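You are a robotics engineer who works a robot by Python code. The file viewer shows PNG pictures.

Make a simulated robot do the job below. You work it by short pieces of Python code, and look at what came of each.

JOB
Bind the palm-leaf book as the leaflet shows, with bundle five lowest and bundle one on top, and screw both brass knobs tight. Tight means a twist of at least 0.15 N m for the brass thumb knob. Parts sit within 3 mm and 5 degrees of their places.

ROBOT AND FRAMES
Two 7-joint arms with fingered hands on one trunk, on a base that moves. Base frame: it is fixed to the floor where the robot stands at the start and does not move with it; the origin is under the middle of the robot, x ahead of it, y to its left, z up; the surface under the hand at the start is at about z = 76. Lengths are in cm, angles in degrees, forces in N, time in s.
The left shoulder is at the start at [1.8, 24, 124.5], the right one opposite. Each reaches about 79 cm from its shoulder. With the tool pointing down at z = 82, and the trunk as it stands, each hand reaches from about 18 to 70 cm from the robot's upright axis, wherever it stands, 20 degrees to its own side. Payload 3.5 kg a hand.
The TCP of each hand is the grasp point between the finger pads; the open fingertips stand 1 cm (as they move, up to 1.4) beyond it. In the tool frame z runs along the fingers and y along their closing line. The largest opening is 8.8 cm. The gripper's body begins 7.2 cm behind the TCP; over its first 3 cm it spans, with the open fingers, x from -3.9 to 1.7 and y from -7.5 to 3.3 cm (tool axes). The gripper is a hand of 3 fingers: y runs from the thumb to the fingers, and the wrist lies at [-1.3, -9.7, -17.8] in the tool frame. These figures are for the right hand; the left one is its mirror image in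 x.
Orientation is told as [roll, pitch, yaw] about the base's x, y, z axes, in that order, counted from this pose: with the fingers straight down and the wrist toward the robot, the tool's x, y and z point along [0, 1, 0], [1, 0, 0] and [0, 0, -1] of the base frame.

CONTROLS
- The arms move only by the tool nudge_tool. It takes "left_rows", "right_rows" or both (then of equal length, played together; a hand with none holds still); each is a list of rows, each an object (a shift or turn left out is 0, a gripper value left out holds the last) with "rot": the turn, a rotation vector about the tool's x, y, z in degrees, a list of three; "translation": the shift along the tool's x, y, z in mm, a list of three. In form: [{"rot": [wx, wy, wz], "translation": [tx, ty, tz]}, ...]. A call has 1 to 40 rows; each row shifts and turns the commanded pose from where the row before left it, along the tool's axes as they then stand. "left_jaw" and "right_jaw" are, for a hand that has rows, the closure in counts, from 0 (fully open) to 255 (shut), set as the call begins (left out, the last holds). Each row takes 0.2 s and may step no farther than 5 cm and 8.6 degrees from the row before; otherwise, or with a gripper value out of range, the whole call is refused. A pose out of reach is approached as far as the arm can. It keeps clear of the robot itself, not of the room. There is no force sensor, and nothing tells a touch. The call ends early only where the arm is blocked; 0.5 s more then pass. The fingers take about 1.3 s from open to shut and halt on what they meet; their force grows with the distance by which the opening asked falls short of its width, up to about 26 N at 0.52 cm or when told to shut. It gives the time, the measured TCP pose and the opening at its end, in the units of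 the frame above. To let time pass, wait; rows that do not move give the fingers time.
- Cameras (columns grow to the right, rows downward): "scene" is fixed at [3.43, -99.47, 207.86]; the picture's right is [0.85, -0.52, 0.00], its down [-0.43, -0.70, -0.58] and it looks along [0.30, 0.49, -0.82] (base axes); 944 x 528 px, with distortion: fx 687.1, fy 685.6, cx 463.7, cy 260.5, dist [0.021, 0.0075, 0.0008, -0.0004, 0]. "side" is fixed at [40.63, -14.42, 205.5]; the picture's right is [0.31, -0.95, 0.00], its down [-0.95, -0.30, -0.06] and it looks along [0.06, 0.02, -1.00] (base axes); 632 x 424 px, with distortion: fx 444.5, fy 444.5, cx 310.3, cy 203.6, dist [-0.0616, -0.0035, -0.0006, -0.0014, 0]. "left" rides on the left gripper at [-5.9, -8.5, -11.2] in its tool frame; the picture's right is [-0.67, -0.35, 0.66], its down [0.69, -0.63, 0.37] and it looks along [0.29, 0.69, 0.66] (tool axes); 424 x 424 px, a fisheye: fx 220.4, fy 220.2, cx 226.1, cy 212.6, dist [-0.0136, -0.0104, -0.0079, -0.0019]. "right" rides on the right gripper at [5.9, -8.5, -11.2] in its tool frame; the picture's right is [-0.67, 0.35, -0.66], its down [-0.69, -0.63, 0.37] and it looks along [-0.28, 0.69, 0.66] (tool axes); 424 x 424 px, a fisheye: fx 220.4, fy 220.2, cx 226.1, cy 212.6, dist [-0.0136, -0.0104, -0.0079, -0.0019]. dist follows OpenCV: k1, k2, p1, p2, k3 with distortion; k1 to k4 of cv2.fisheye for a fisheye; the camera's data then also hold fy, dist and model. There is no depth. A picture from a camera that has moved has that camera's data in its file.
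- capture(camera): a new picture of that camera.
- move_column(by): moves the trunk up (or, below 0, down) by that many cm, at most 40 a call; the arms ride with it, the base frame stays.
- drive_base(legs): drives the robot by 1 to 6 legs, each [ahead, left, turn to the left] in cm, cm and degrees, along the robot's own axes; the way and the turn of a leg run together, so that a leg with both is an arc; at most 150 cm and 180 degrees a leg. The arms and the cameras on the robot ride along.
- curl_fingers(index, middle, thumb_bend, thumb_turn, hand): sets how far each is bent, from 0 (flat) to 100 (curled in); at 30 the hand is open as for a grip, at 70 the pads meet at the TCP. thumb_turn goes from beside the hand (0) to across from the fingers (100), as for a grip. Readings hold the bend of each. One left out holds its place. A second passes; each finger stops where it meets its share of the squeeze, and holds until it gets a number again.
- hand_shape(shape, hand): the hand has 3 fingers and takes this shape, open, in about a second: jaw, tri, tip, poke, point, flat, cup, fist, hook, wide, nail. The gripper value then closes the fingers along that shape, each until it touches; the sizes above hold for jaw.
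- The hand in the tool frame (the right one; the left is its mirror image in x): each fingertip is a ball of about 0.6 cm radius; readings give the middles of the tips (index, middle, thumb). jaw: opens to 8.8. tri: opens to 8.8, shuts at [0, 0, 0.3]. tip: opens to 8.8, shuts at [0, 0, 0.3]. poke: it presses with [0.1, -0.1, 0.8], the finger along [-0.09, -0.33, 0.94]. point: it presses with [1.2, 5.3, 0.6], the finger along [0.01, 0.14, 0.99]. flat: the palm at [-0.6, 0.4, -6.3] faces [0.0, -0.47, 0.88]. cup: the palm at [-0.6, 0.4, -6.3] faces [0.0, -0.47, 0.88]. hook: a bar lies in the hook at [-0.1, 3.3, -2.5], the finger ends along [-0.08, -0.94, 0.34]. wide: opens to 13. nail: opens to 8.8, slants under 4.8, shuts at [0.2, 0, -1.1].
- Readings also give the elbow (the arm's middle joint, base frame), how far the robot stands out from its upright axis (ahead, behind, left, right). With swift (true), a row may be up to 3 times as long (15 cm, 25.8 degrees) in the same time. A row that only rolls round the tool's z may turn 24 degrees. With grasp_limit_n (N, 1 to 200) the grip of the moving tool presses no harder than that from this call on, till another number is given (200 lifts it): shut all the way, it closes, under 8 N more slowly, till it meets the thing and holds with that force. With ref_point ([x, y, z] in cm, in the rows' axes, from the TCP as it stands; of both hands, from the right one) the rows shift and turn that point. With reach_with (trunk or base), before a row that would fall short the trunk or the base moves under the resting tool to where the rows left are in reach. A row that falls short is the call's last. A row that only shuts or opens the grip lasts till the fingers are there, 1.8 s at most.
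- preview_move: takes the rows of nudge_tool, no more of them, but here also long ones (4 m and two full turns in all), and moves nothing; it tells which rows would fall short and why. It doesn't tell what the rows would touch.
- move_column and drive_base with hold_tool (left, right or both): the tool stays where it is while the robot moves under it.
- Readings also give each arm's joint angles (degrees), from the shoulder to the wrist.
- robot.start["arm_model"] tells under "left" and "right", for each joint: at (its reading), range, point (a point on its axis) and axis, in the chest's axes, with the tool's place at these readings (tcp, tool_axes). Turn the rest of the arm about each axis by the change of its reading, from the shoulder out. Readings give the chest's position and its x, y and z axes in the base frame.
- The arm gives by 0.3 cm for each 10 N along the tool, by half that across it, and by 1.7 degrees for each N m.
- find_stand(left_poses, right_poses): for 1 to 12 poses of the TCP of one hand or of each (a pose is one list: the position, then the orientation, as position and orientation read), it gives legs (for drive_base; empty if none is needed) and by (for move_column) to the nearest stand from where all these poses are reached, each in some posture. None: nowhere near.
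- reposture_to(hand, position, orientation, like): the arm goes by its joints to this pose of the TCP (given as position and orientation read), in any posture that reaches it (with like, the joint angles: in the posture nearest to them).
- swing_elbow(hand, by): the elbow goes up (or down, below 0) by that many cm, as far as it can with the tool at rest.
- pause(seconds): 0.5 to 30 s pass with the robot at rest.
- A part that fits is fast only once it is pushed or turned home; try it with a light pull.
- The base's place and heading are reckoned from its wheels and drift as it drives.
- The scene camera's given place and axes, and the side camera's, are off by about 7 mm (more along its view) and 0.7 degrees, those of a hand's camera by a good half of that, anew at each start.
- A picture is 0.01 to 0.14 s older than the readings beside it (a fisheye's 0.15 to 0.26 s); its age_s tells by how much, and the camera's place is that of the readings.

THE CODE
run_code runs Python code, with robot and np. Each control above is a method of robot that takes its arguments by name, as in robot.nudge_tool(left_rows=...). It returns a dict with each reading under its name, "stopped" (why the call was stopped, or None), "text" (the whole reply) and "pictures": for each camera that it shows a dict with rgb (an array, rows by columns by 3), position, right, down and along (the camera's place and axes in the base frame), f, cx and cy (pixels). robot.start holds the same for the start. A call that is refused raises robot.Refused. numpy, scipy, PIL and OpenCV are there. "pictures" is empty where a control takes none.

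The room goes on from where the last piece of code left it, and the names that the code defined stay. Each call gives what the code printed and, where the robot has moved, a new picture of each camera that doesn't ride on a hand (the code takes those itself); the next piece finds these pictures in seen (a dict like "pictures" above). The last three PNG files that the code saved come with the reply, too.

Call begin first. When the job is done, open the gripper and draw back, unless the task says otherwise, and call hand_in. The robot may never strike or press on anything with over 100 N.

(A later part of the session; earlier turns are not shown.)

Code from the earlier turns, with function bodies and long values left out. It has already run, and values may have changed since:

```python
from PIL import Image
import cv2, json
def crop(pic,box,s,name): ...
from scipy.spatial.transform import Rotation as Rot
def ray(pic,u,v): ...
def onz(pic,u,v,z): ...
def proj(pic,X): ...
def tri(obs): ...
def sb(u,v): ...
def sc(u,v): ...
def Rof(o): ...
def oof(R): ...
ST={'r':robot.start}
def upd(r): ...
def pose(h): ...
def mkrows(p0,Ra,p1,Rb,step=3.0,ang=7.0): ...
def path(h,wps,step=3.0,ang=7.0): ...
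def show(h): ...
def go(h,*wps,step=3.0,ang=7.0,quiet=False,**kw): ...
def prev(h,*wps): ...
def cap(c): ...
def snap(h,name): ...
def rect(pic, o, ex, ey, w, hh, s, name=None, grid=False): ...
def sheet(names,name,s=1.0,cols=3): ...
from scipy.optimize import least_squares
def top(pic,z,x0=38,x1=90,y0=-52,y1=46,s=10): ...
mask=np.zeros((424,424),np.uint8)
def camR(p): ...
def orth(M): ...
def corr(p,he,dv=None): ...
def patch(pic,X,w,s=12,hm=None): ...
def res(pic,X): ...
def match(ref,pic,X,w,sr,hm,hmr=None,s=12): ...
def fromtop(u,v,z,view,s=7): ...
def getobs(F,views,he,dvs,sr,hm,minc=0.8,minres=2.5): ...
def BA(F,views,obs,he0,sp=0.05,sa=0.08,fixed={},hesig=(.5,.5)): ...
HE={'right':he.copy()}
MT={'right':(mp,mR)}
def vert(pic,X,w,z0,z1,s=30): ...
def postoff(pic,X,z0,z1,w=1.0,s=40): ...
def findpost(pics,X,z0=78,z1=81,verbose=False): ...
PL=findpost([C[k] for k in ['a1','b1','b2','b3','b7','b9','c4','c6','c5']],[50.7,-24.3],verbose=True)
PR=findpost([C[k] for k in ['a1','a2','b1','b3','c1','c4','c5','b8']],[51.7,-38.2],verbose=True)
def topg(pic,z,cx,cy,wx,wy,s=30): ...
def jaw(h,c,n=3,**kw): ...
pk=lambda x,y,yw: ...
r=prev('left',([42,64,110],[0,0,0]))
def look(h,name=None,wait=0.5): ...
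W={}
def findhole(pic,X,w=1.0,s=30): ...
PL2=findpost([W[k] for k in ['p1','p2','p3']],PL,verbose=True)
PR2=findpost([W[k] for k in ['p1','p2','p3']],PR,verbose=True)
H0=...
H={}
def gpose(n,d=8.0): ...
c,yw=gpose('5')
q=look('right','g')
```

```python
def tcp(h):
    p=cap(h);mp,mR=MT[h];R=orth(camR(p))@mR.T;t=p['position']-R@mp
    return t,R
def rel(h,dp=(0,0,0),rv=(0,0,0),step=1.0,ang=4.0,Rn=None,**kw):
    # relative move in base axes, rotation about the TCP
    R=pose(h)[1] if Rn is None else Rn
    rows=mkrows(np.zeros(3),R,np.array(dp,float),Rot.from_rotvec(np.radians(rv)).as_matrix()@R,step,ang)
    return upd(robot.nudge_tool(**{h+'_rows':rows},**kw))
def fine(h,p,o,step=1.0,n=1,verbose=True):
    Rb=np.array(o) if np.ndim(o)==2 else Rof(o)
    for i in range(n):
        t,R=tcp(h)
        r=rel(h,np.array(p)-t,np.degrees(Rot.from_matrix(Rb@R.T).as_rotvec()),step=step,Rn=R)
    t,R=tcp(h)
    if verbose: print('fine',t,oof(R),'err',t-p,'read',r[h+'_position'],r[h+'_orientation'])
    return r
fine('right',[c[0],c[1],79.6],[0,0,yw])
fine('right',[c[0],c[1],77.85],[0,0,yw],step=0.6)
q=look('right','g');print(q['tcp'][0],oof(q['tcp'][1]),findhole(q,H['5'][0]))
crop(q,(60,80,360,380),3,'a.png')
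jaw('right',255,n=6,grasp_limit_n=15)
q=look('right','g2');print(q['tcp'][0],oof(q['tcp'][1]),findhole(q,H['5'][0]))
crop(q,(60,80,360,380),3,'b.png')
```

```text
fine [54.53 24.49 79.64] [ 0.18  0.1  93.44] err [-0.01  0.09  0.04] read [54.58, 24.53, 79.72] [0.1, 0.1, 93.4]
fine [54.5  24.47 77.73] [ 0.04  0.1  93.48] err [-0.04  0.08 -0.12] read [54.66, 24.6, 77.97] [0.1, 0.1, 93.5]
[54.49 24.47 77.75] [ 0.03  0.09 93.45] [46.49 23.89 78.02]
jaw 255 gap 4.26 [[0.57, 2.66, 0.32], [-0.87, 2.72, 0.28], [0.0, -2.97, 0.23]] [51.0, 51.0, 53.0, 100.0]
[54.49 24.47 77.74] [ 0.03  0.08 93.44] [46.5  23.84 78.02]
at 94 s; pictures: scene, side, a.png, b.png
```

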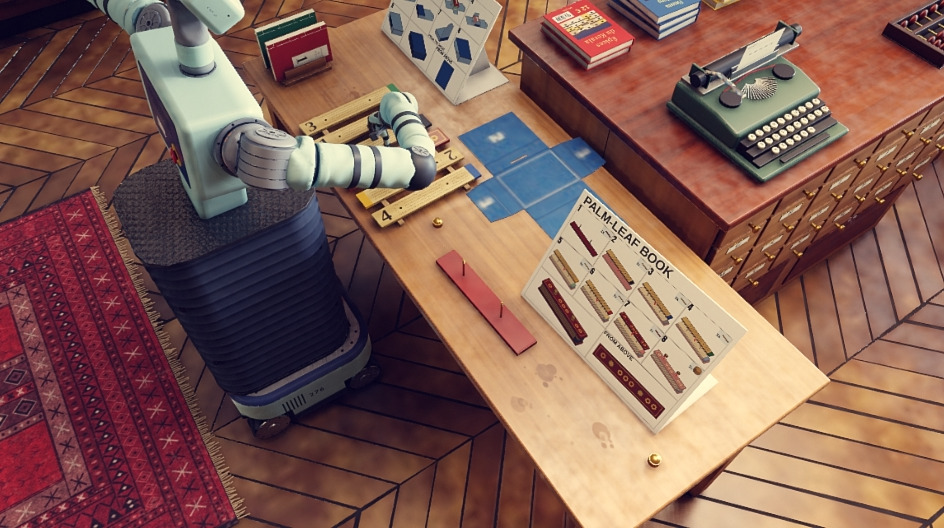

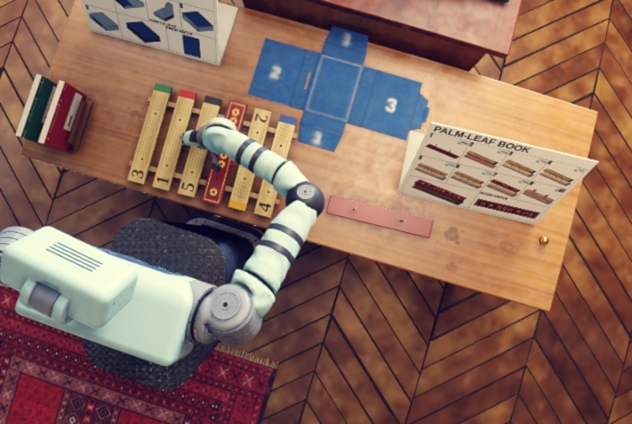

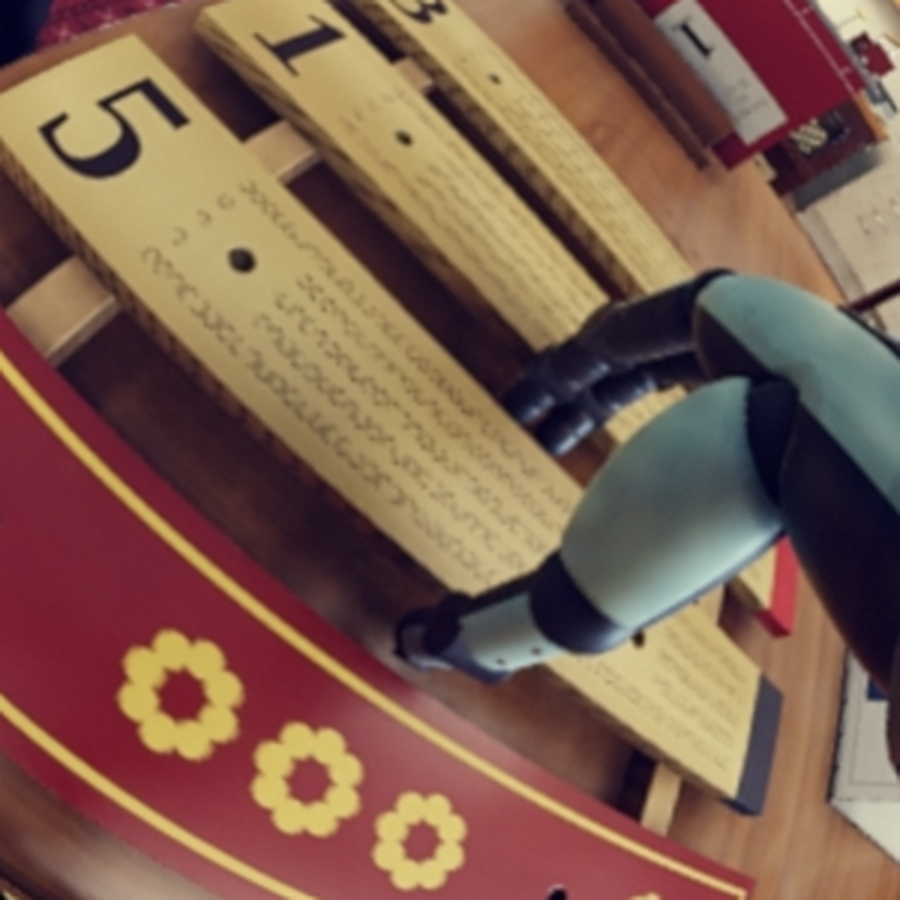

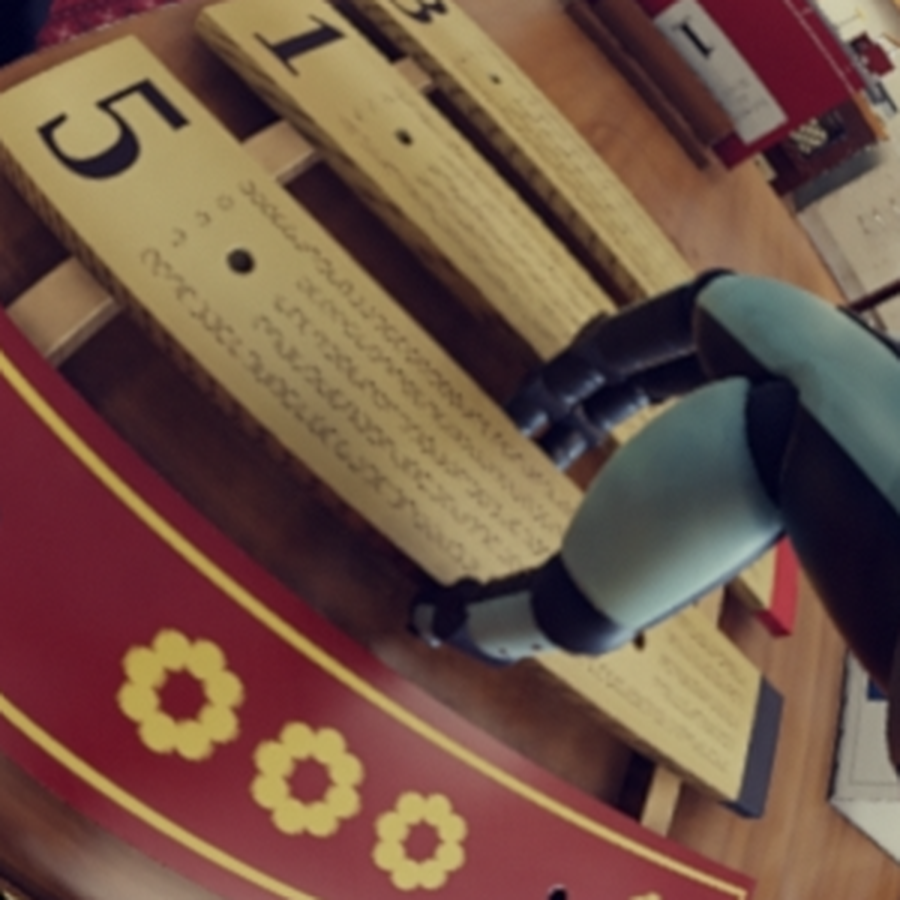

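```python
r=rel('right',[0,0,3],step=0.6);show('right');print(r['right_fingertips'])
r=rel('right',[0,0,6],step=1.5);show('right');print(r['right_fingertips'])
q=look('right','g3');print(q['tcp'][0],oof(q['tcp'][1]))
crop(q,(40,60,380,400),3,'a.png')
def toolcam(q):
    t,R=q['tcp'];c=dict(q);c['position']=R.T@(q['position']-t)
    for k in ('right','down','along'):c[k]=R.T@q[k]
    return c
def tooltop(q,zt,s=30,name=None):
    c=toolcam(q);im=rect(c,[17,4,zt],[-1,0,0],[0,-1,0],34,8,s).copy()
    for x in range(-17,18):
        u=int((17-x)*s);cv2.line(im,(u,0),(u,8),(0,255,0),1);cv2.putText(im,str(x),(u-8,18),0,.35,(0,255,0),1)
    for y in (-2.5,0,2.5):
        v=int((4-y)*s)
        for u in range(0,im.shape[1],30):cv2.line(im,(u,v),(u+6,v),(0,255,255),1)
    return im
Image.fromarray(np.vstack([tooltop(W[k],-0.28) for k in ['g','g2','g3']])).save('b.png')
```

```text
right t 95.1 [54.61, 24.33, 80.67] [0.1, 0.1, 93.4] gap 4.26 J [73.2, 31.7, -78.8, 92.1, 98.6, -51.0, -11.1] elb [47.35, -11.61, 105.22]
[[0.57, 2.66, 0.32], [-0.87, 2.72, 0.28], [0.0, -2.97, 0.23]]
right t 96.4 [54.56, 24.35, 86.73] [0.1, 0.1, 93.4] gap 4.26 J [79.7, 35.6, -77.3, 98.1, 103.4, -54.4, -5.3] elb [48.13, -12.21, 109.19]
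[[0.57, 2.66, 0.32], [-1.02, 2.76, 0.32], [0.0, -2.97, 0.23]]
[54.62 24.38 86.69] [ 0.01  0.12 93.4 ]
at 97 s; pictures: scene, side, a.png, b.png
```

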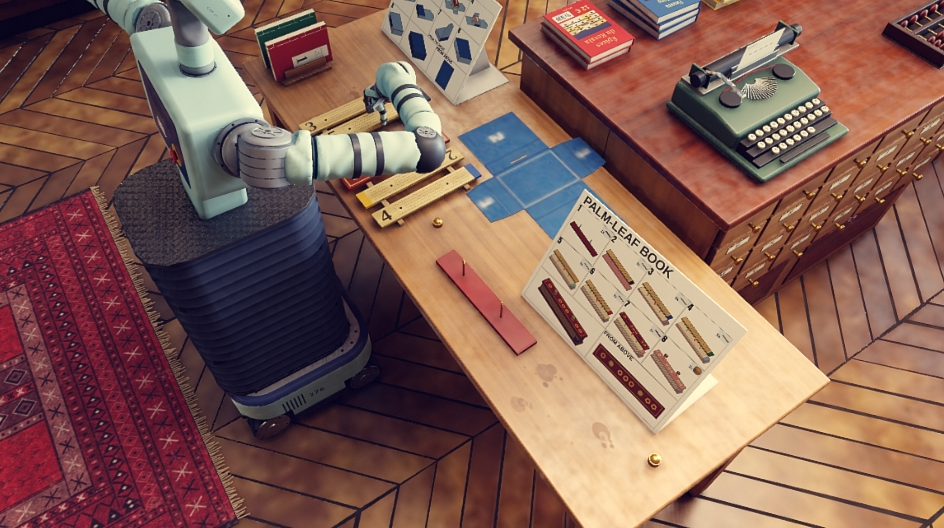

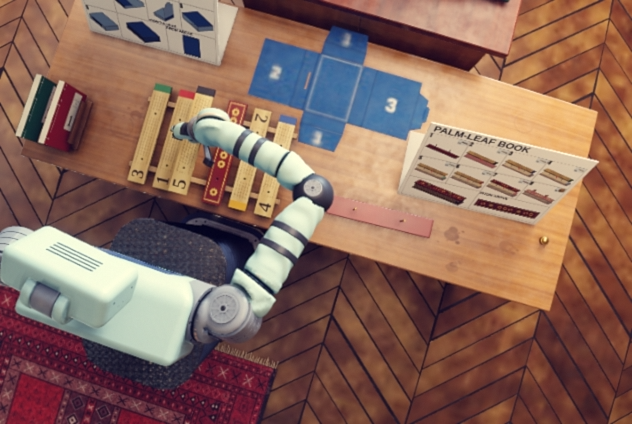

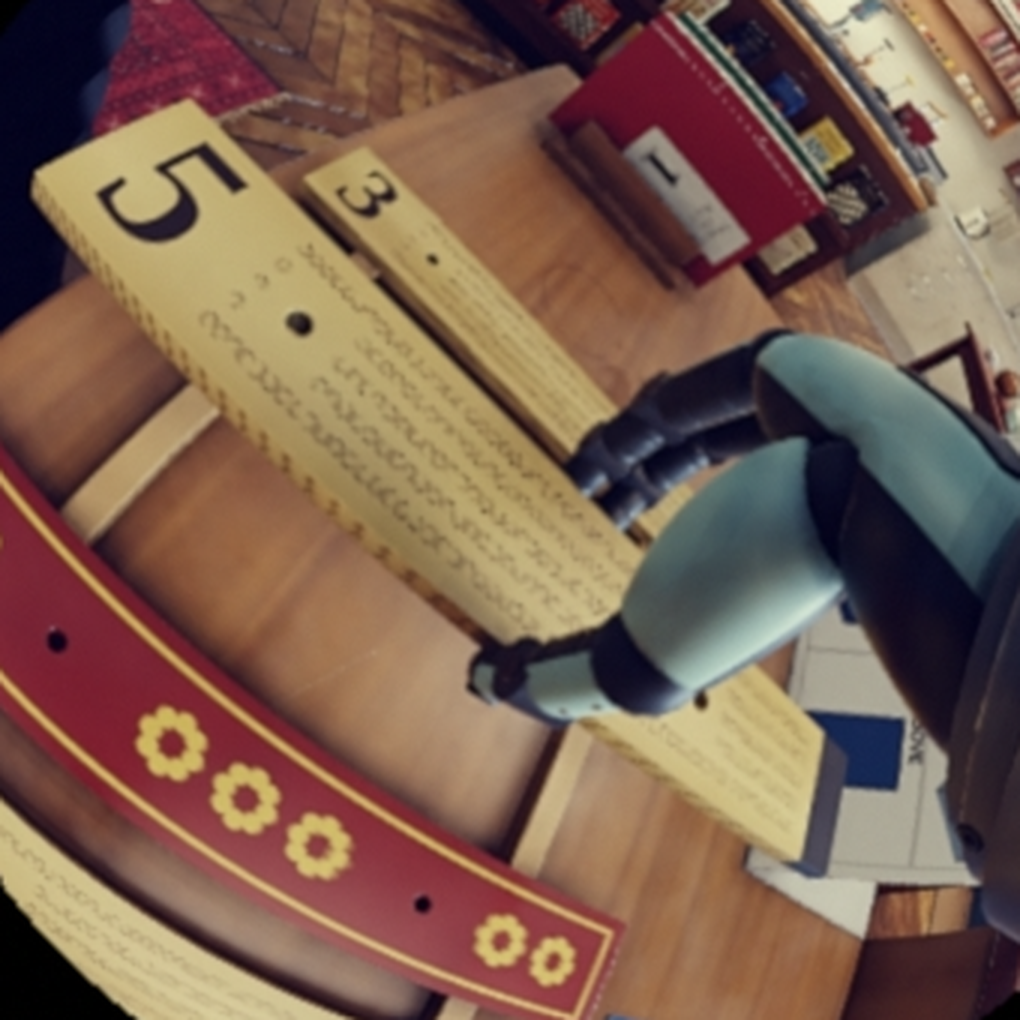

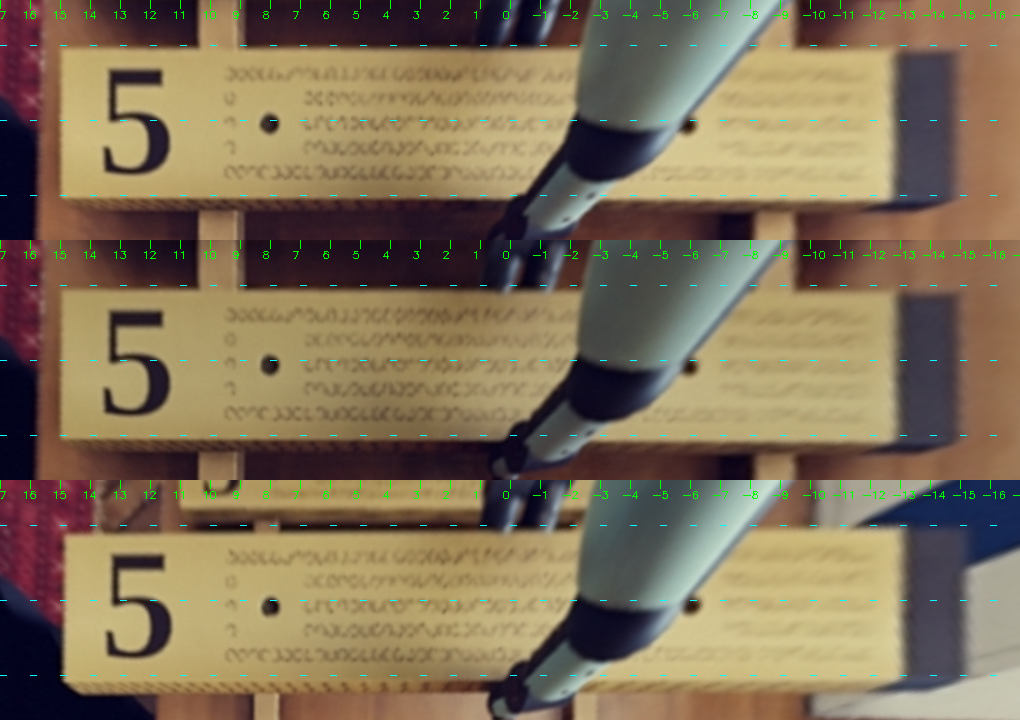

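```python
def handmask(q,thr=None):
    # thumb + fingers in the closed-on-bundle pose (right camera)
    m=np.zeros((424,424),np.uint8)
    poly=np.array([(192,278),(198,268),(215,268),(240,258),(247,240),(236,232),(224,214),(232,196),(262,180),(298,165),(330,172),(392,205),(424,190),(424,424),(380,385),(352,345),(352,305),(322,262),(280,290),(262,303),(228,305),(198,300)])
    cv2.fillPoly(m,[poly],255);return m
GM={'right':handmask(None)}
# part frame: origin mid between the holes on the top face; x to the hole that is nearer the camera's side; z down
def sample(c,T,xs,ys):
    t,R=T;X=t+xs[...,None]*R[:,0]+ys[...,None]*R[:,1]
    m=proj(c,X).astype(np.float32);return m
def feat(img,m,valid,s):
    g=cv2.remap(img,m[...,0],m[...,1],cv2.INTER_CUBIC)
    v=valid.astype(np.float32)
    lo=cv2.GaussianBlur(g*v,(0,0),0.6*s)/(cv2.GaussianBlur(v,(0,0),0.6*s)+1e-6)
    hi=cv2.GaussianBlur(g*v,(0,0),0.07*s)/(cv2.GaussianBlur(v,(0,0),0.07*s)+1e-6)
    return (hi/(lo+8)-1)
def gray(q): return (np.asarray(q['rgb'])[...,:2].astype(np.float32)).mean(-1)
def track(ref,Tref,cur,T0,gm,xr=(-15.7,13.7),yr=(-2.25,2.25),s=12,verbose=True,prior=True):
    xs,ys=np.meshgrid(np.arange(xr[0],xr[1],1/s),np.arange(yr[0],yr[1],1/s))
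    mr=sample(ref,Tref,xs,ys);m0=sample(cur,T0,xs,ys)
    valid=(cv2.remap(gm,mr[...,0],mr[...,1],cv2.INTER_NEAREST,borderValue=255)==0)&(cv2.remap(gm,m0[...,0],m0[...,1],cv2.INTER_NEAREST,borderValue=255)==0)
    A=feat(gray(ref),mr,valid,s);G=gray(cur)
    def TT(x): return (T0[0]+x[:3],Rot.from_rotvec(np.radians(x[3:])).as_matrix()@T0[1])
    def f(x):
        r=(feat(G,sample(cur,TT(x),xs,ys),valid,s)-A)[valid]/0.03
        return r
    def jac(x):
        return np.stack([(f(x+d)-f(x-d))/(2*d.sum()) for d in np.diag([.02,.02,.02,.3,.1,.1])],1)
    sol=least_squares(f,np.zeros(6),jac=jac,loss='soft_l1',max_nfev=40,x_scale=[.1,.1,.1,2,.5,.5])
    if verbose:print('track d',sol.x,'rms',np.sqrt(np.mean(sol.fun**2)),'sig',A[valid].std()/0.03)
    return TT(sol.x)
def Tworld(A,B):
    x=(A-B)/np.linalg.norm(A-B);z=np.array([0,0,-1.]);return ((A+B)/2,np.stack([x,np.cross(z,x),z],1))
def intool(q,T):
    t,R=q['tcp'];return (R.T@(T[0]-t),R.T@T[1])
def parttop(c,T,s=30,w=18,z=0):
    t,R=T;im=rect(c,t+w*R[:,0]+4*R[:,1]+z*R[:,2],-R[:,0],-R[:,1],2*w,8,s).copy()
    def px(x,y):return (int(round((w-x)*s)),int(round((4-y)*s)))
    for x in (7,-7):cv2.circle(im,px(x,0),int(.45*s),(0,255,0),1,cv2.LINE_AA)
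    for y in (-2.5,2.5):
        for x in np.arange(-16,14.1,1):cv2.line(im,px(x,y),px(x+.25,y),(0,255,255),1)
    for x in (-16,14,-14):
        for y in np.arange(-2.5,2.5,1):cv2.line(im,px(x,y),px(x,y+.3),(0,255,255),1)
    return im
A=findhole(W['g'],H['5'][0]);u=H['5'][1]-H['5'][0];u/=np.linalg.norm(u)
Tref=intool(W['g'],Tworld(A,A+14*u));ref=toolcam(W['g'])
gm=np.maximum(GM['right'],cv2.dilate(mask,np.ones((3,3))))
T2=track(ref,Tref,toolcam(W['g2']),Tref,gm)
T3=track(ref,Tref,toolcam(W['g3']),T2,gm)
def desc(T): print('centre',T[0],'rot',np.degrees(Rot.from_matrix(T[1]).as_rotvec()),'holes',T[0]+7*T[1][:,0],T[0]-7*T[1][:,0])
for T in (Tref,T2,T3):desc(T)
Image.fromarray(np.vstack([parttop(toolcam(W[k]),T) for k,T in [('g',Tref),('g2',T2),('g3',T3)]])).save('b.png')
```

```text
track d [-0.02 -0.07 -0.03  0.28 -0.07  0.09] rms 0.5108655 sig 4.4575615
track d [-0.   -0.    0.01  0.05 -0.52 -0.  ] rms 0.4987226 sig 4.462857
centre [ 1.02 -0.11 -0.27] rot [-0.09 -0.03  0.07] holes [ 8.02 -0.1  -0.26] [-5.98 -0.12 -0.27]
centre [ 1.   -0.18 -0.3 ] rot [ 0.19 -0.09  0.16] holes [ 8.   -0.16 -0.28] [-6.   -0.2  -0.31]
centre [ 1.   -0.18 -0.28] rot [ 0.25 -0.62  0.16] holes [ 8.   -0.16 -0.21] [-6.   -0.2  -0.36]
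at 97 s; pictures: b.png
```

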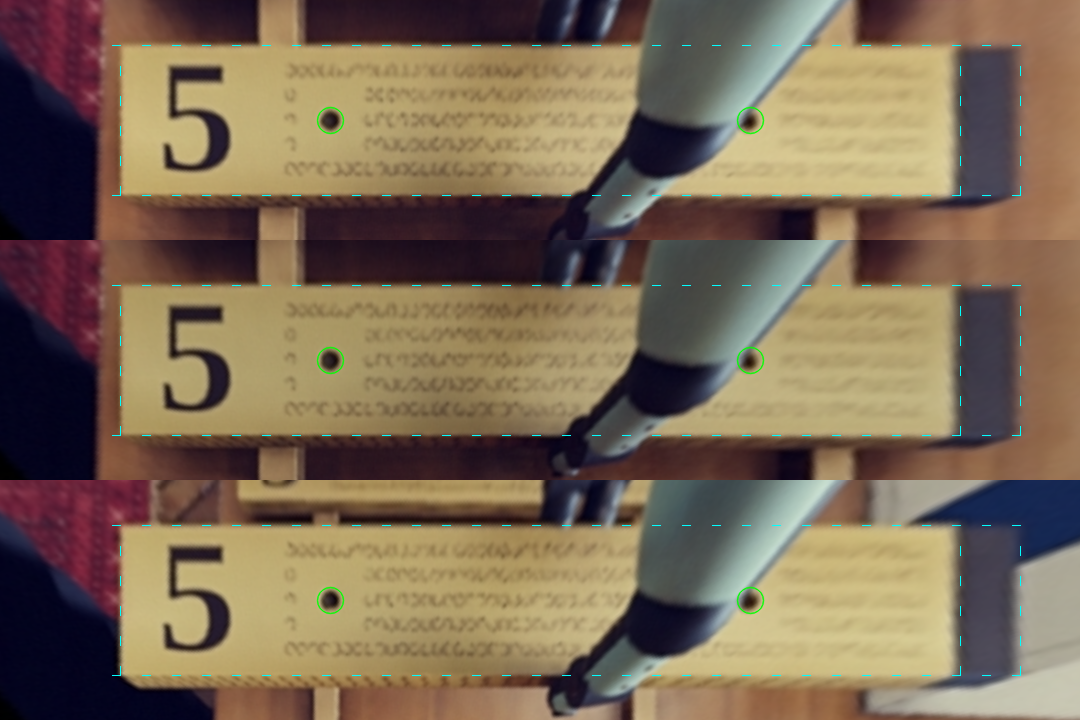

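```python
go('right',([54.6,24.4,90],None),([52,-3,90],[0,0,50]),([51,-22,90],[0,0,15]),step=3,ang=6)
r=upd(robot.swing_elbow(hand='right',by=-15));show('right')
go('right',([51,-32,90],[0,0,4]),step=2)
q=look('right','h1');print(q['tcp'][0],oof(q['tcp'][1]))
T3=track(ref,Tref,toolcam(q),T3,gm);desc(T3)
crop(q,(0,0,424,424),2.5,'a.png')
```

```text
right t 101.7 [50.98, -21.91, 89.89] [0.0, -0.4, 15.2] gap 4.36 J [51.0, 114.5, -75.1, 126.4, 72.9, -20.0, 37.1] elb [20.1, -33.42, 124.93]
right t 103.4 [50.95, -21.91, 89.83] [-0.2, -0.3, 15.2] gap 4.36 J [121.7, 117.4, -143.7, 124.9, 75.3, -27.7, 30.7] elb [18.61, -33.9, 122.27]
right t 105.1 [51.03, -32.11, 90.0] [0.6, 0.1, 3.7] gap 0.67 J [100.9, 118.8, -126.2, 111.6, 98.2, -22.8, 10.8] elb [17.17, -33.86, 123.52]
[ 51.15 -32.07  90.12] [0.39 0.07 3.79]
track d [ 0.46  0.26  1.07  1.19 -5.04  5.28] rms 6.8695493 sig 4.463106
centre [1.46 0.08 0.79] rot [ 1.46 -5.65  5.45] holes [8.39 0.73 1.48] [-5.48 -0.58  0.09]
at 106 s; pictures: scene, side, a.png
```

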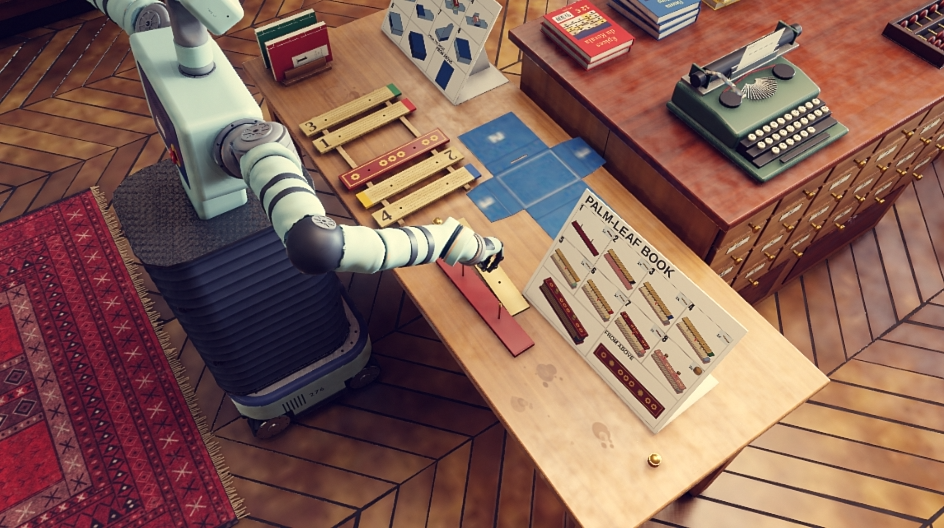

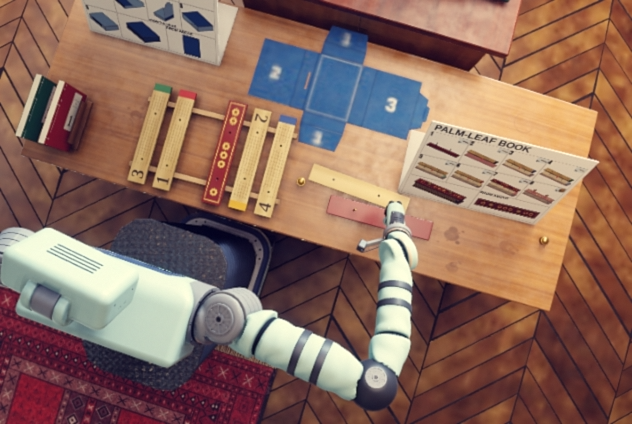

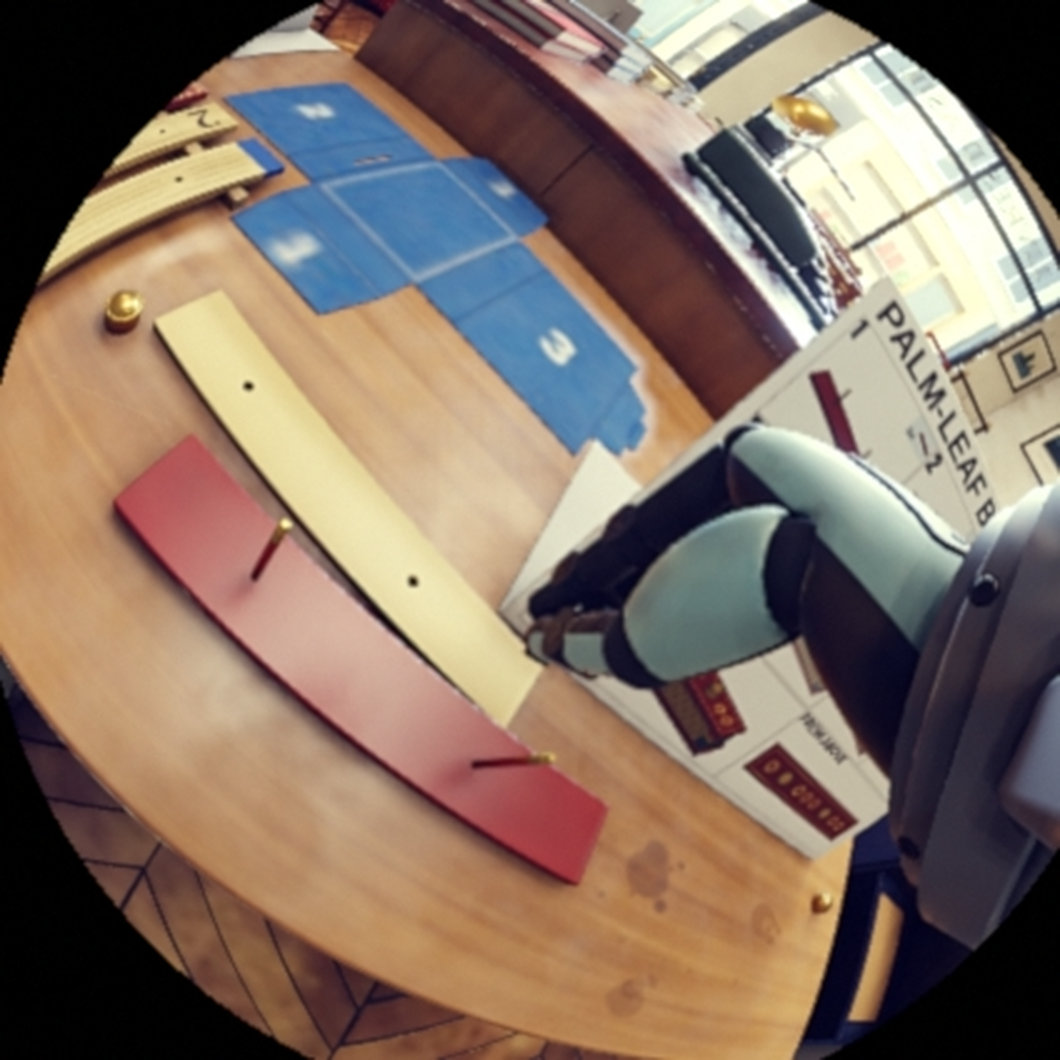

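```python
Image.fromarray(topg(q,76.88,55,-27,10,24,25)).save('b.png')
jaw('right',110)
go('right',([51,-20,98],[0,0,4]))
r=prev('right',([54,-3,103],[0,0,0]))
r=prev('left',([48,45,108],[0,0,-30]),([56,22,95],[0,0,-75]))
```

```text
jaw 110 gap 4.95 [[0.52, 3.04, 0.38], [-1.01, 3.1, 0.34], [0.01, -3.1, 0.15]] [47.0, 47.0, 50.0, 100.0]
right t 108.8 [51.0, -19.84, 98.11] [0.0, 0.1, 4.1] gap 4.95 J [102.5, 122.4, -104.6, 135.6, 86.1, -50.3, 52.7] elb [16.03, -33.51, 123.4]
every row is in reach
right fingertips at the last pose, as now bent (base frame): [[57.1, -2.5, 102.6], [57.1, -4.0, 102.7], [50.8, -3.0, 102.7]]
every row is in reach
left fingertips at the last pose, as now bent (base frame): [[57.0, 17.2, 94.8], [58.4, 17.4, 94.7], [54.9, 26.8, 94.9]]
at 109 s; pictures: scene, side, b.png
```

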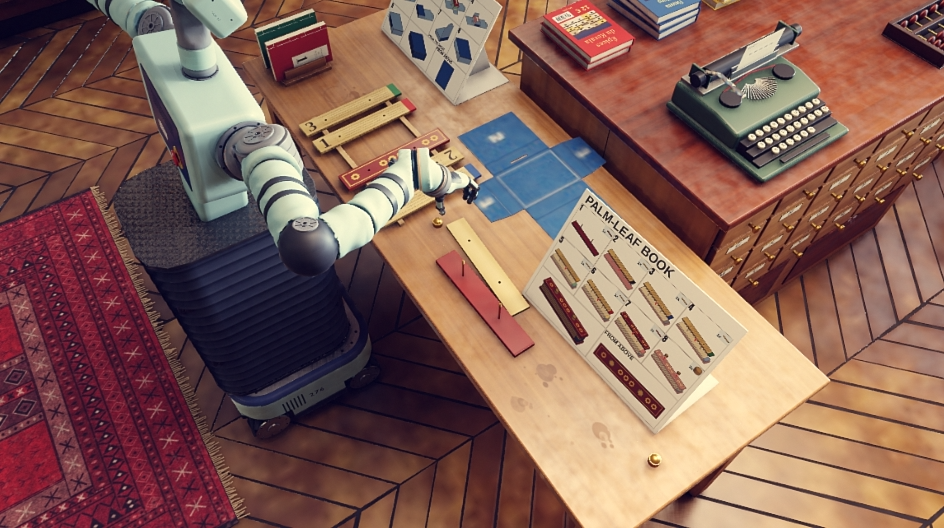

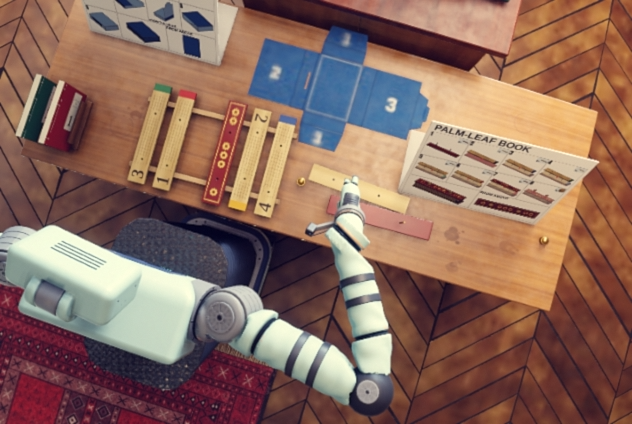

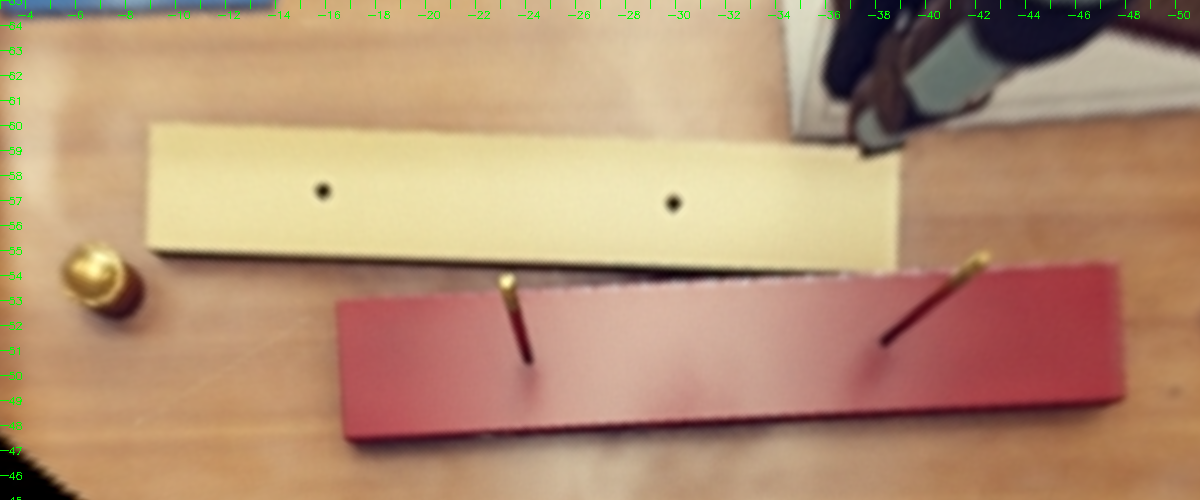

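```python
go('right',([54,-3,103],[0,0,0]))
go('left',([48,45,108],[0,0,-30]),([56,22,95],[0,0,-75]))
robot.pause(seconds=0.5)
L=cap('left');crop(L,(0,0,424,424),2.3,'a.png')
t,R=tcp('right')
def sideview(L,t,R,s=50):
    im=rect(L,t+8*R[:,1]-10*R[:,2],-R[:,1],R[:,2],16,13,s).copy()
    for y in range(-8,9):
        u=int((8-y)*s);cv2.line(im,(u,0),(u,8),(0,255,0),1);cv2.putText(im,str(y),(u-6,20),0,.4,(0,255,0),1)
    for z in range(-10,3):
        v=int((z+10)*s);cv2.line(im,(0,v),(8,v),(0,255,0),1);cv2.putText(im,str(z),(10,v+4),0,.4,(0,255,0),1)
    for tp in ST['r']['right_fingertips']:
        cv2.circle(im,(int((8-tp[1])*s),int((tp[2]+10)*s)),int(.6*s),(0,255,0),1)
    return im
Image.fromarray(sideview(L,t,R)).save('b.png')
```

```text
right t 111.1 [54.11, -2.96, 103.09] [-0.3, 0.1, 0.2] gap 4.95 J [117.0, 89.6, -100.1, 141.3, 89.3, -78.0, 105.3] elb [32.23, -29.26, 127.76]
left t 115.8 [56.01, 21.81, 94.98] [-0.3, 0.4, -74.8] gap 8.78 J [60.7, 40.8, -40.8, 113.9, 100.6, -91.1, 24.4] elb [43.69, 56.2, 102.58]
at 116 s; pictures: scene, side, a.png, b.png
```

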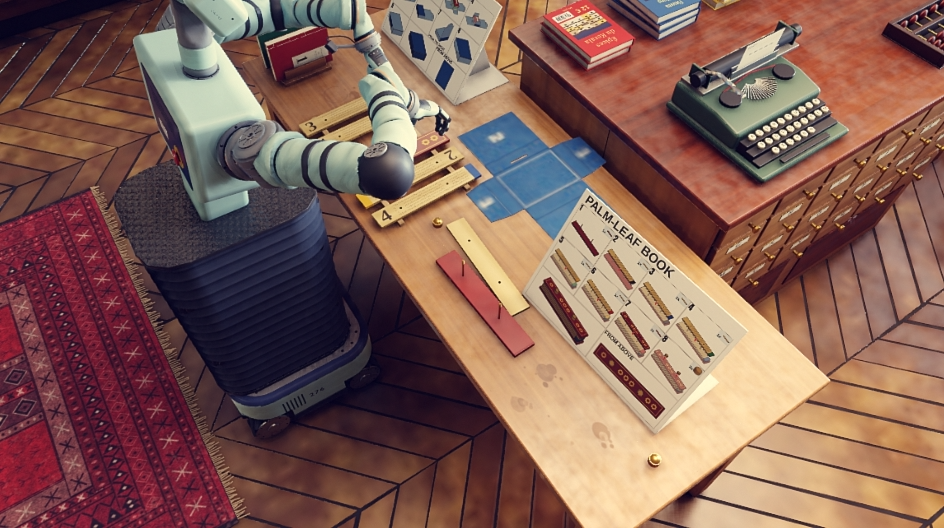

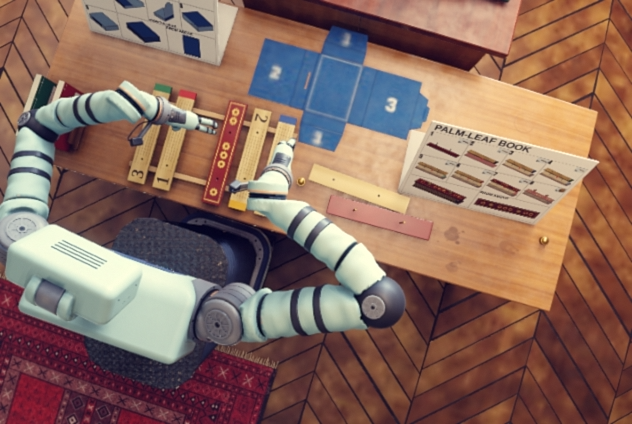

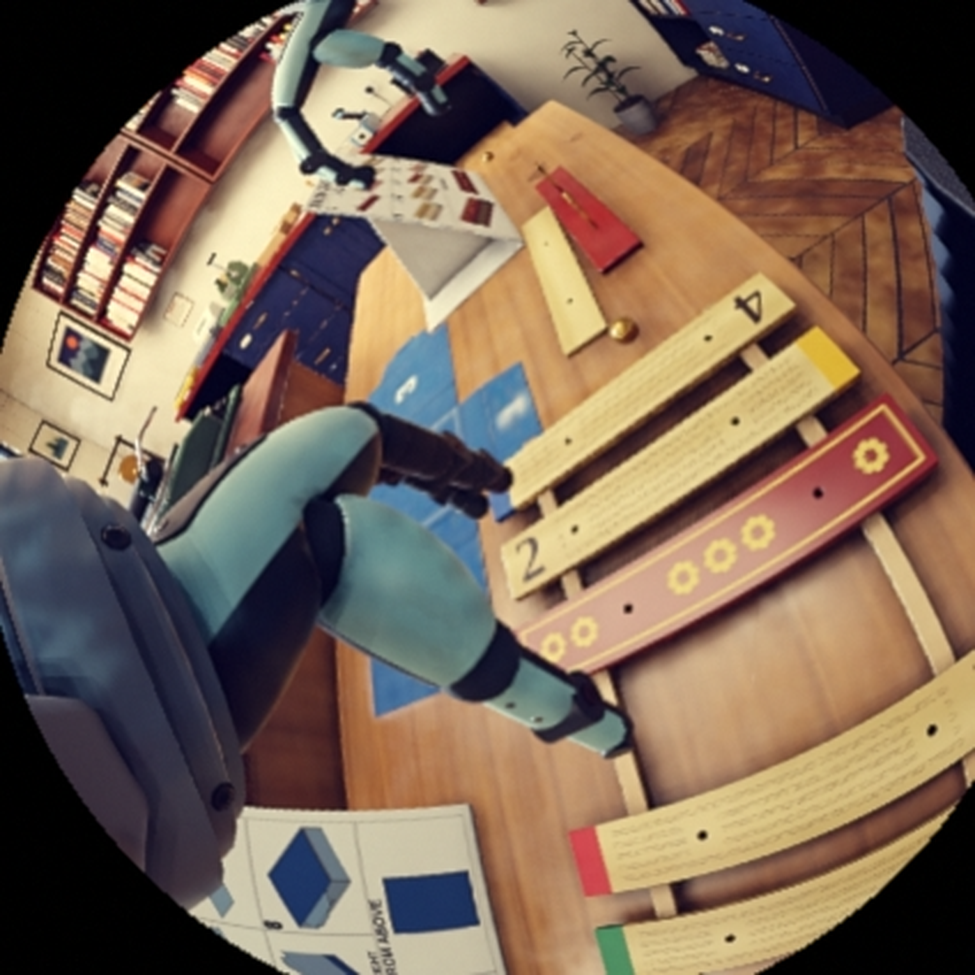

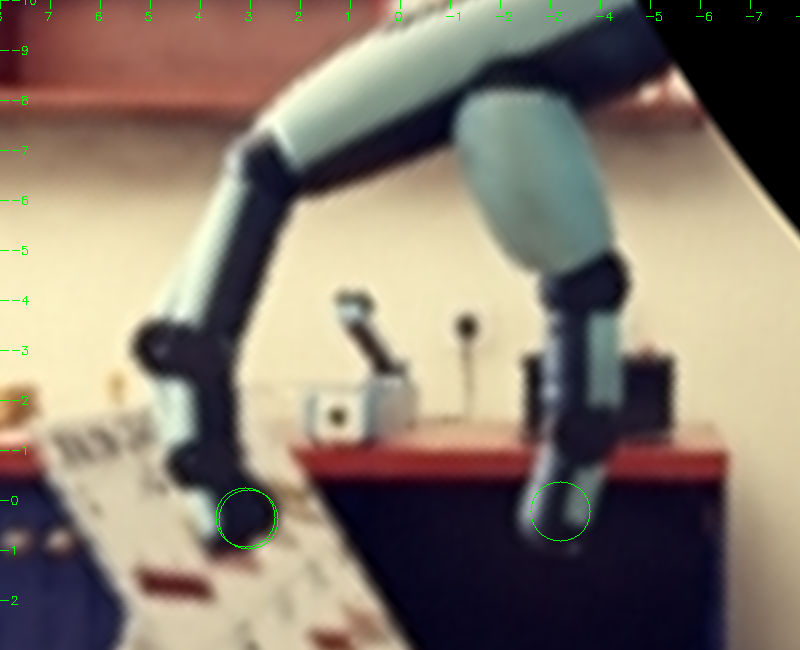

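```python
go('left',([48,45,108],[0,0,-30]),([42,64,110],[0,0,0]))
jaw('right',80)
go('right',([54,-4,90],[0,0,45]))
q=look('right','q4')
A=findhole(q,[47.8,0.9,78.02]);B=findhole(q,[61.7,1.7,78.02]);print(A,B,np.linalg.norm(A-B));H['4']=(A,B)
A=findhole(q,[49.3,8.7,78.02]);B=findhole(q,[63.3,9.5,78.02]);print(A,B,np.linalg.norm(A-B));H['2']=(B,A)
c,yw=gpose('4');print(c,yw)
go('right',([c[0],c[1],86],[0,0,yw]),([c[0],c[1],80],[0,0,yw]),step=2)
fine('right',[c[0],c[1],79.6],[0,0,yw])
fine('right',[c[0],c[1],77.95],[0,0,yw],step=0.6)
q=look('right','g');crop(q,(40,60,380,400),3,'a.png')
A=findhole(q,H['4'][0]);print(A)
```

```text
left t 120.1 [42.01, 64.44, 109.81] [-0.4, -0.6, -0.2] gap 8.78 J [-15.4, 70.0, 67.1, 129.3, 131.7, -122.3, 61.0] elb [12.75, 72.14, 107.23]
jaw 80 gap 5.88 [[0.48, 3.58, 0.3], [-1.01, 3.56, 0.31], [0.01, -3.75, 0.22]] [42.0, 43.0, 44.0, 99.0]
right t 123.6 [54.1, -4.03, 89.88] [-0.2, -0.2, 44.7] gap 5.88 J [94.2, 90.0, -107.6, 130.2, 71.4, -28.9, 36.7] elb [32.64, -31.29, 121.99]
[47.91  0.91 78.02] [61.93  1.72 78.02] 14.04282615387134
[49.48  8.74 78.02] [63.47  9.56 78.02] 14.011213572813409
[55.92  1.37 78.02] 93.331799919077
right t 126.6 [55.99, 1.49, 80.14] [0.2, -0.1, 93.6] gap 5.88 J [77.4, 65.9, -95.9, 100.8, 135.4, -41.2, -59.4] elb [40.94, -25.99, 113.74]
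fine [55.9   1.52 79.7 ] [-0.24  0.23 93.08] err [-0.02  0.15  0.1 ] read [55.84, 1.4, 79.62] [-0.2, 0.2, 93.1]
fine [55.95  1.09 77.89] [-0.22  0.19 93.16] err [ 0.03 -0.28 -0.06] read [55.98, 1.28, 77.73] [-0.2, 0.2, 93.1]
[47.84  0.88 78.02]
at 129 s; pictures: scene, side, a.png
```

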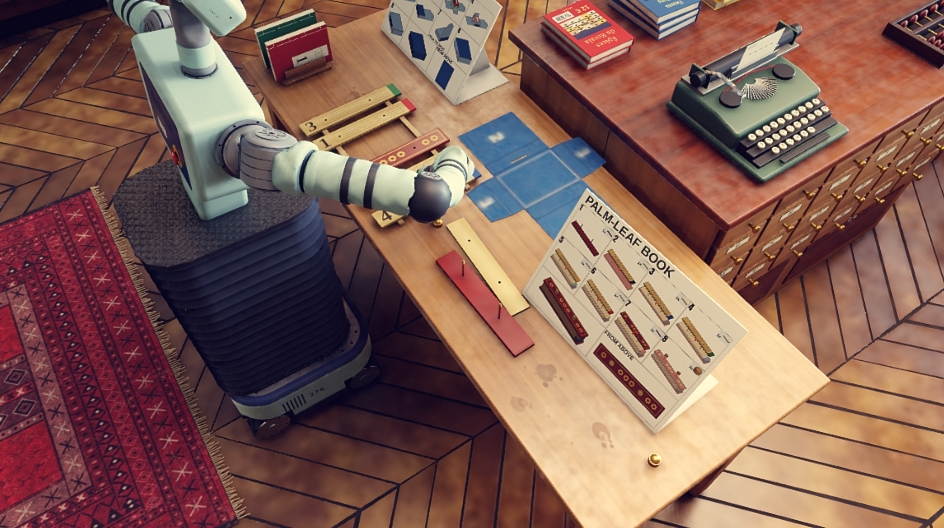

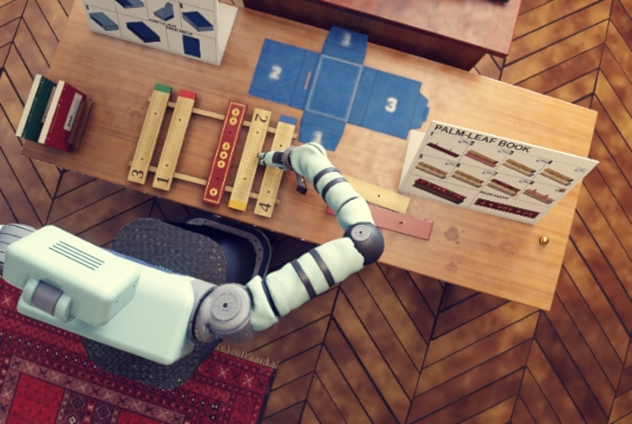

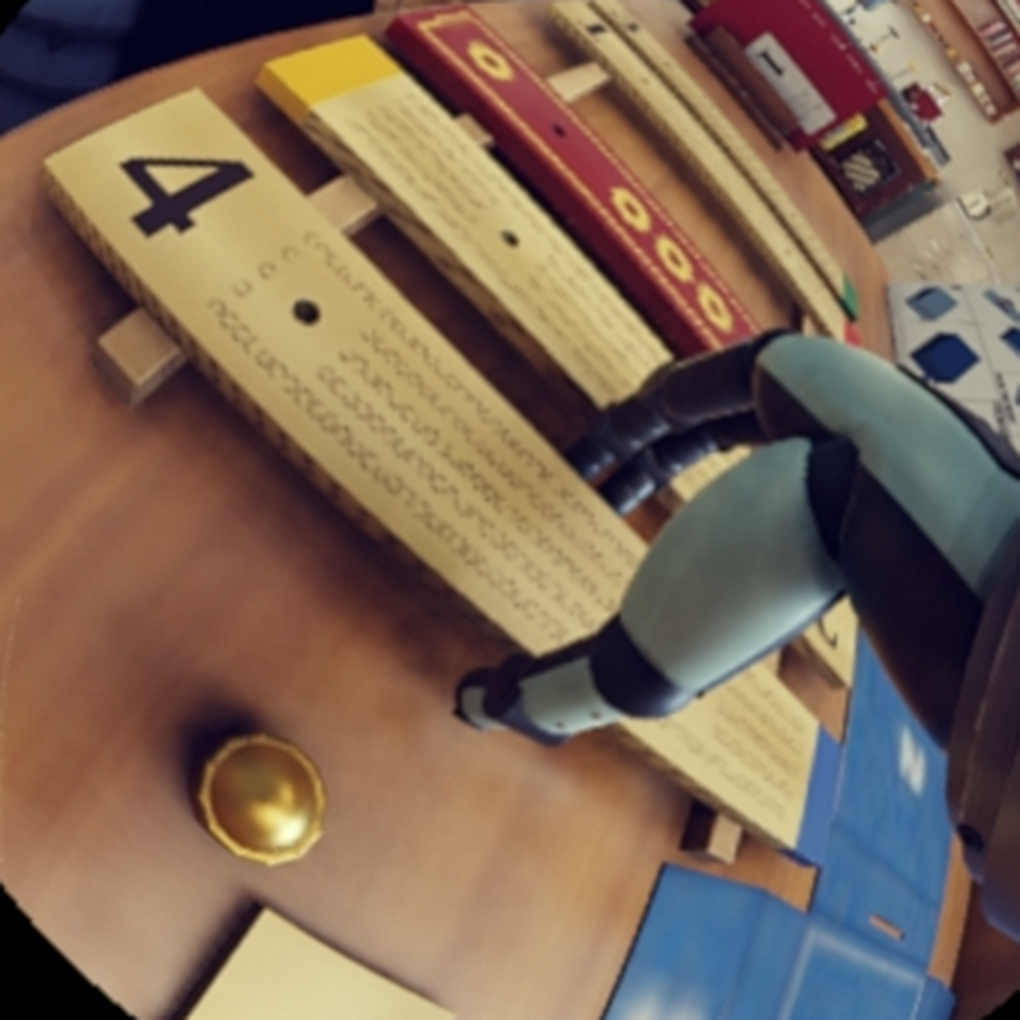

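```python
fine('right',[c[0],c[1]+0.05,77.95],[0,0,yw],step=0.6)
def mkref(n,h='right',name='g'):
    q=look(h,name);A0,B0=H[n]
    A=findhole(q,A0);u=(B0-A0)/np.linalg.norm(B0-A0)
    return toolcam(q),intool(q,Tworld(A,A+14*u))
ref,Tref=mkref('4');desc(Tref);T=Tref
def chk(h='right',wait=0.5,name='t',**kw):
    global T
    q=look(h,name,wait=wait);T=track(ref,Tref,toolcam(q),T,gm,verbose=False,**kw)
    r=ST['r'];print('t',r['time_s'],'z %.2f'%q['tcp'][0][2],'gap',r[h+'_finger_gap'],'c',T[0],'rot',np.degrees(Rot.from_matrix(T[1]).as_rotvec()),r[h+'_fingertips']);return q
jaw('right',255,n=8,grasp_limit_n=6);chk()
rel('right',[0,0,0.7],step=0.35);chk()
for i in range(4): chk(wait=4)
crop(W['t'],(40,60,380,400),3,'a.png')
```

```text
fine [55.97  1.56 77.82] [-0.07 -0.44 93.69] err [ 0.06  0.13 -0.13] read [55.97, 1.5, 77.97] [0.0, -0.5, 93.6]
centre [ 1.06 -0.25 -0.2 ] rot [0.46 0.08 0.34] holes [ 8.06 -0.21 -0.21] [-5.94 -0.29 -0.19]
jaw 255 gap 4.6 [[0.46, 2.77, 0.32], [-0.81, 2.86, 0.3], [0.03, -3.1, 0.33]] [50.0, 49.0, 49.0, 100.0]
t 132.4 z 77.83 gap 4.6 c [ 1.07 -0.09 -0.21] rot [ 0.25  0.1  -0.17] [[0.46, 2.77, 0.32], [-0.81, 2.86, 0.3], [0.03, -3.1, 0.33]]
t 133.7 z 78.53 gap 4.6 c [ 1.08 -0.09 -0.21] rot [-0.14  0.91  0.19] [[0.46, 2.77, 0.32], [-0.81, 2.86, 0.3], [0.03, -3.1, 0.33]]
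t 137.7 z 78.53 gap 4.5 c [ 1.09 -0.07 -0.23] rot [0.44 1.   0.42] [[0.48, 2.85, 0.28], [-0.81, 2.86, 0.3], [0.0, -3.0, 0.26]]
t 141.7 z 78.53 gap 4.5 c [ 1.09 -0.07 -0.23] rot [0.46 1.   0.41] [[0.48, 2.85, 0.28], [-0.81, 2.86, 0.3], [0.0, -3.0, 0.26]]
t 145.7 z 78.53 gap 4.5 c [ 1.09 -0.07 -0.23] rot [0.43 1.   0.41] [[0.48, 2.85, 0.28], [-0.81, 2.86, 0.3], [0.0, -3.0, 0.26]]
t 149.7 z 78.53 gap 4.5 c [ 1.09 -0.07 -0.23] rot [0.44 1.   0.41] [[0.48, 2.85, 0.28], [-0.81, 2.86, 0.3], [0.0, -3.0, 0.26]]
at 150 s; pictures: scene, side, a.png
```

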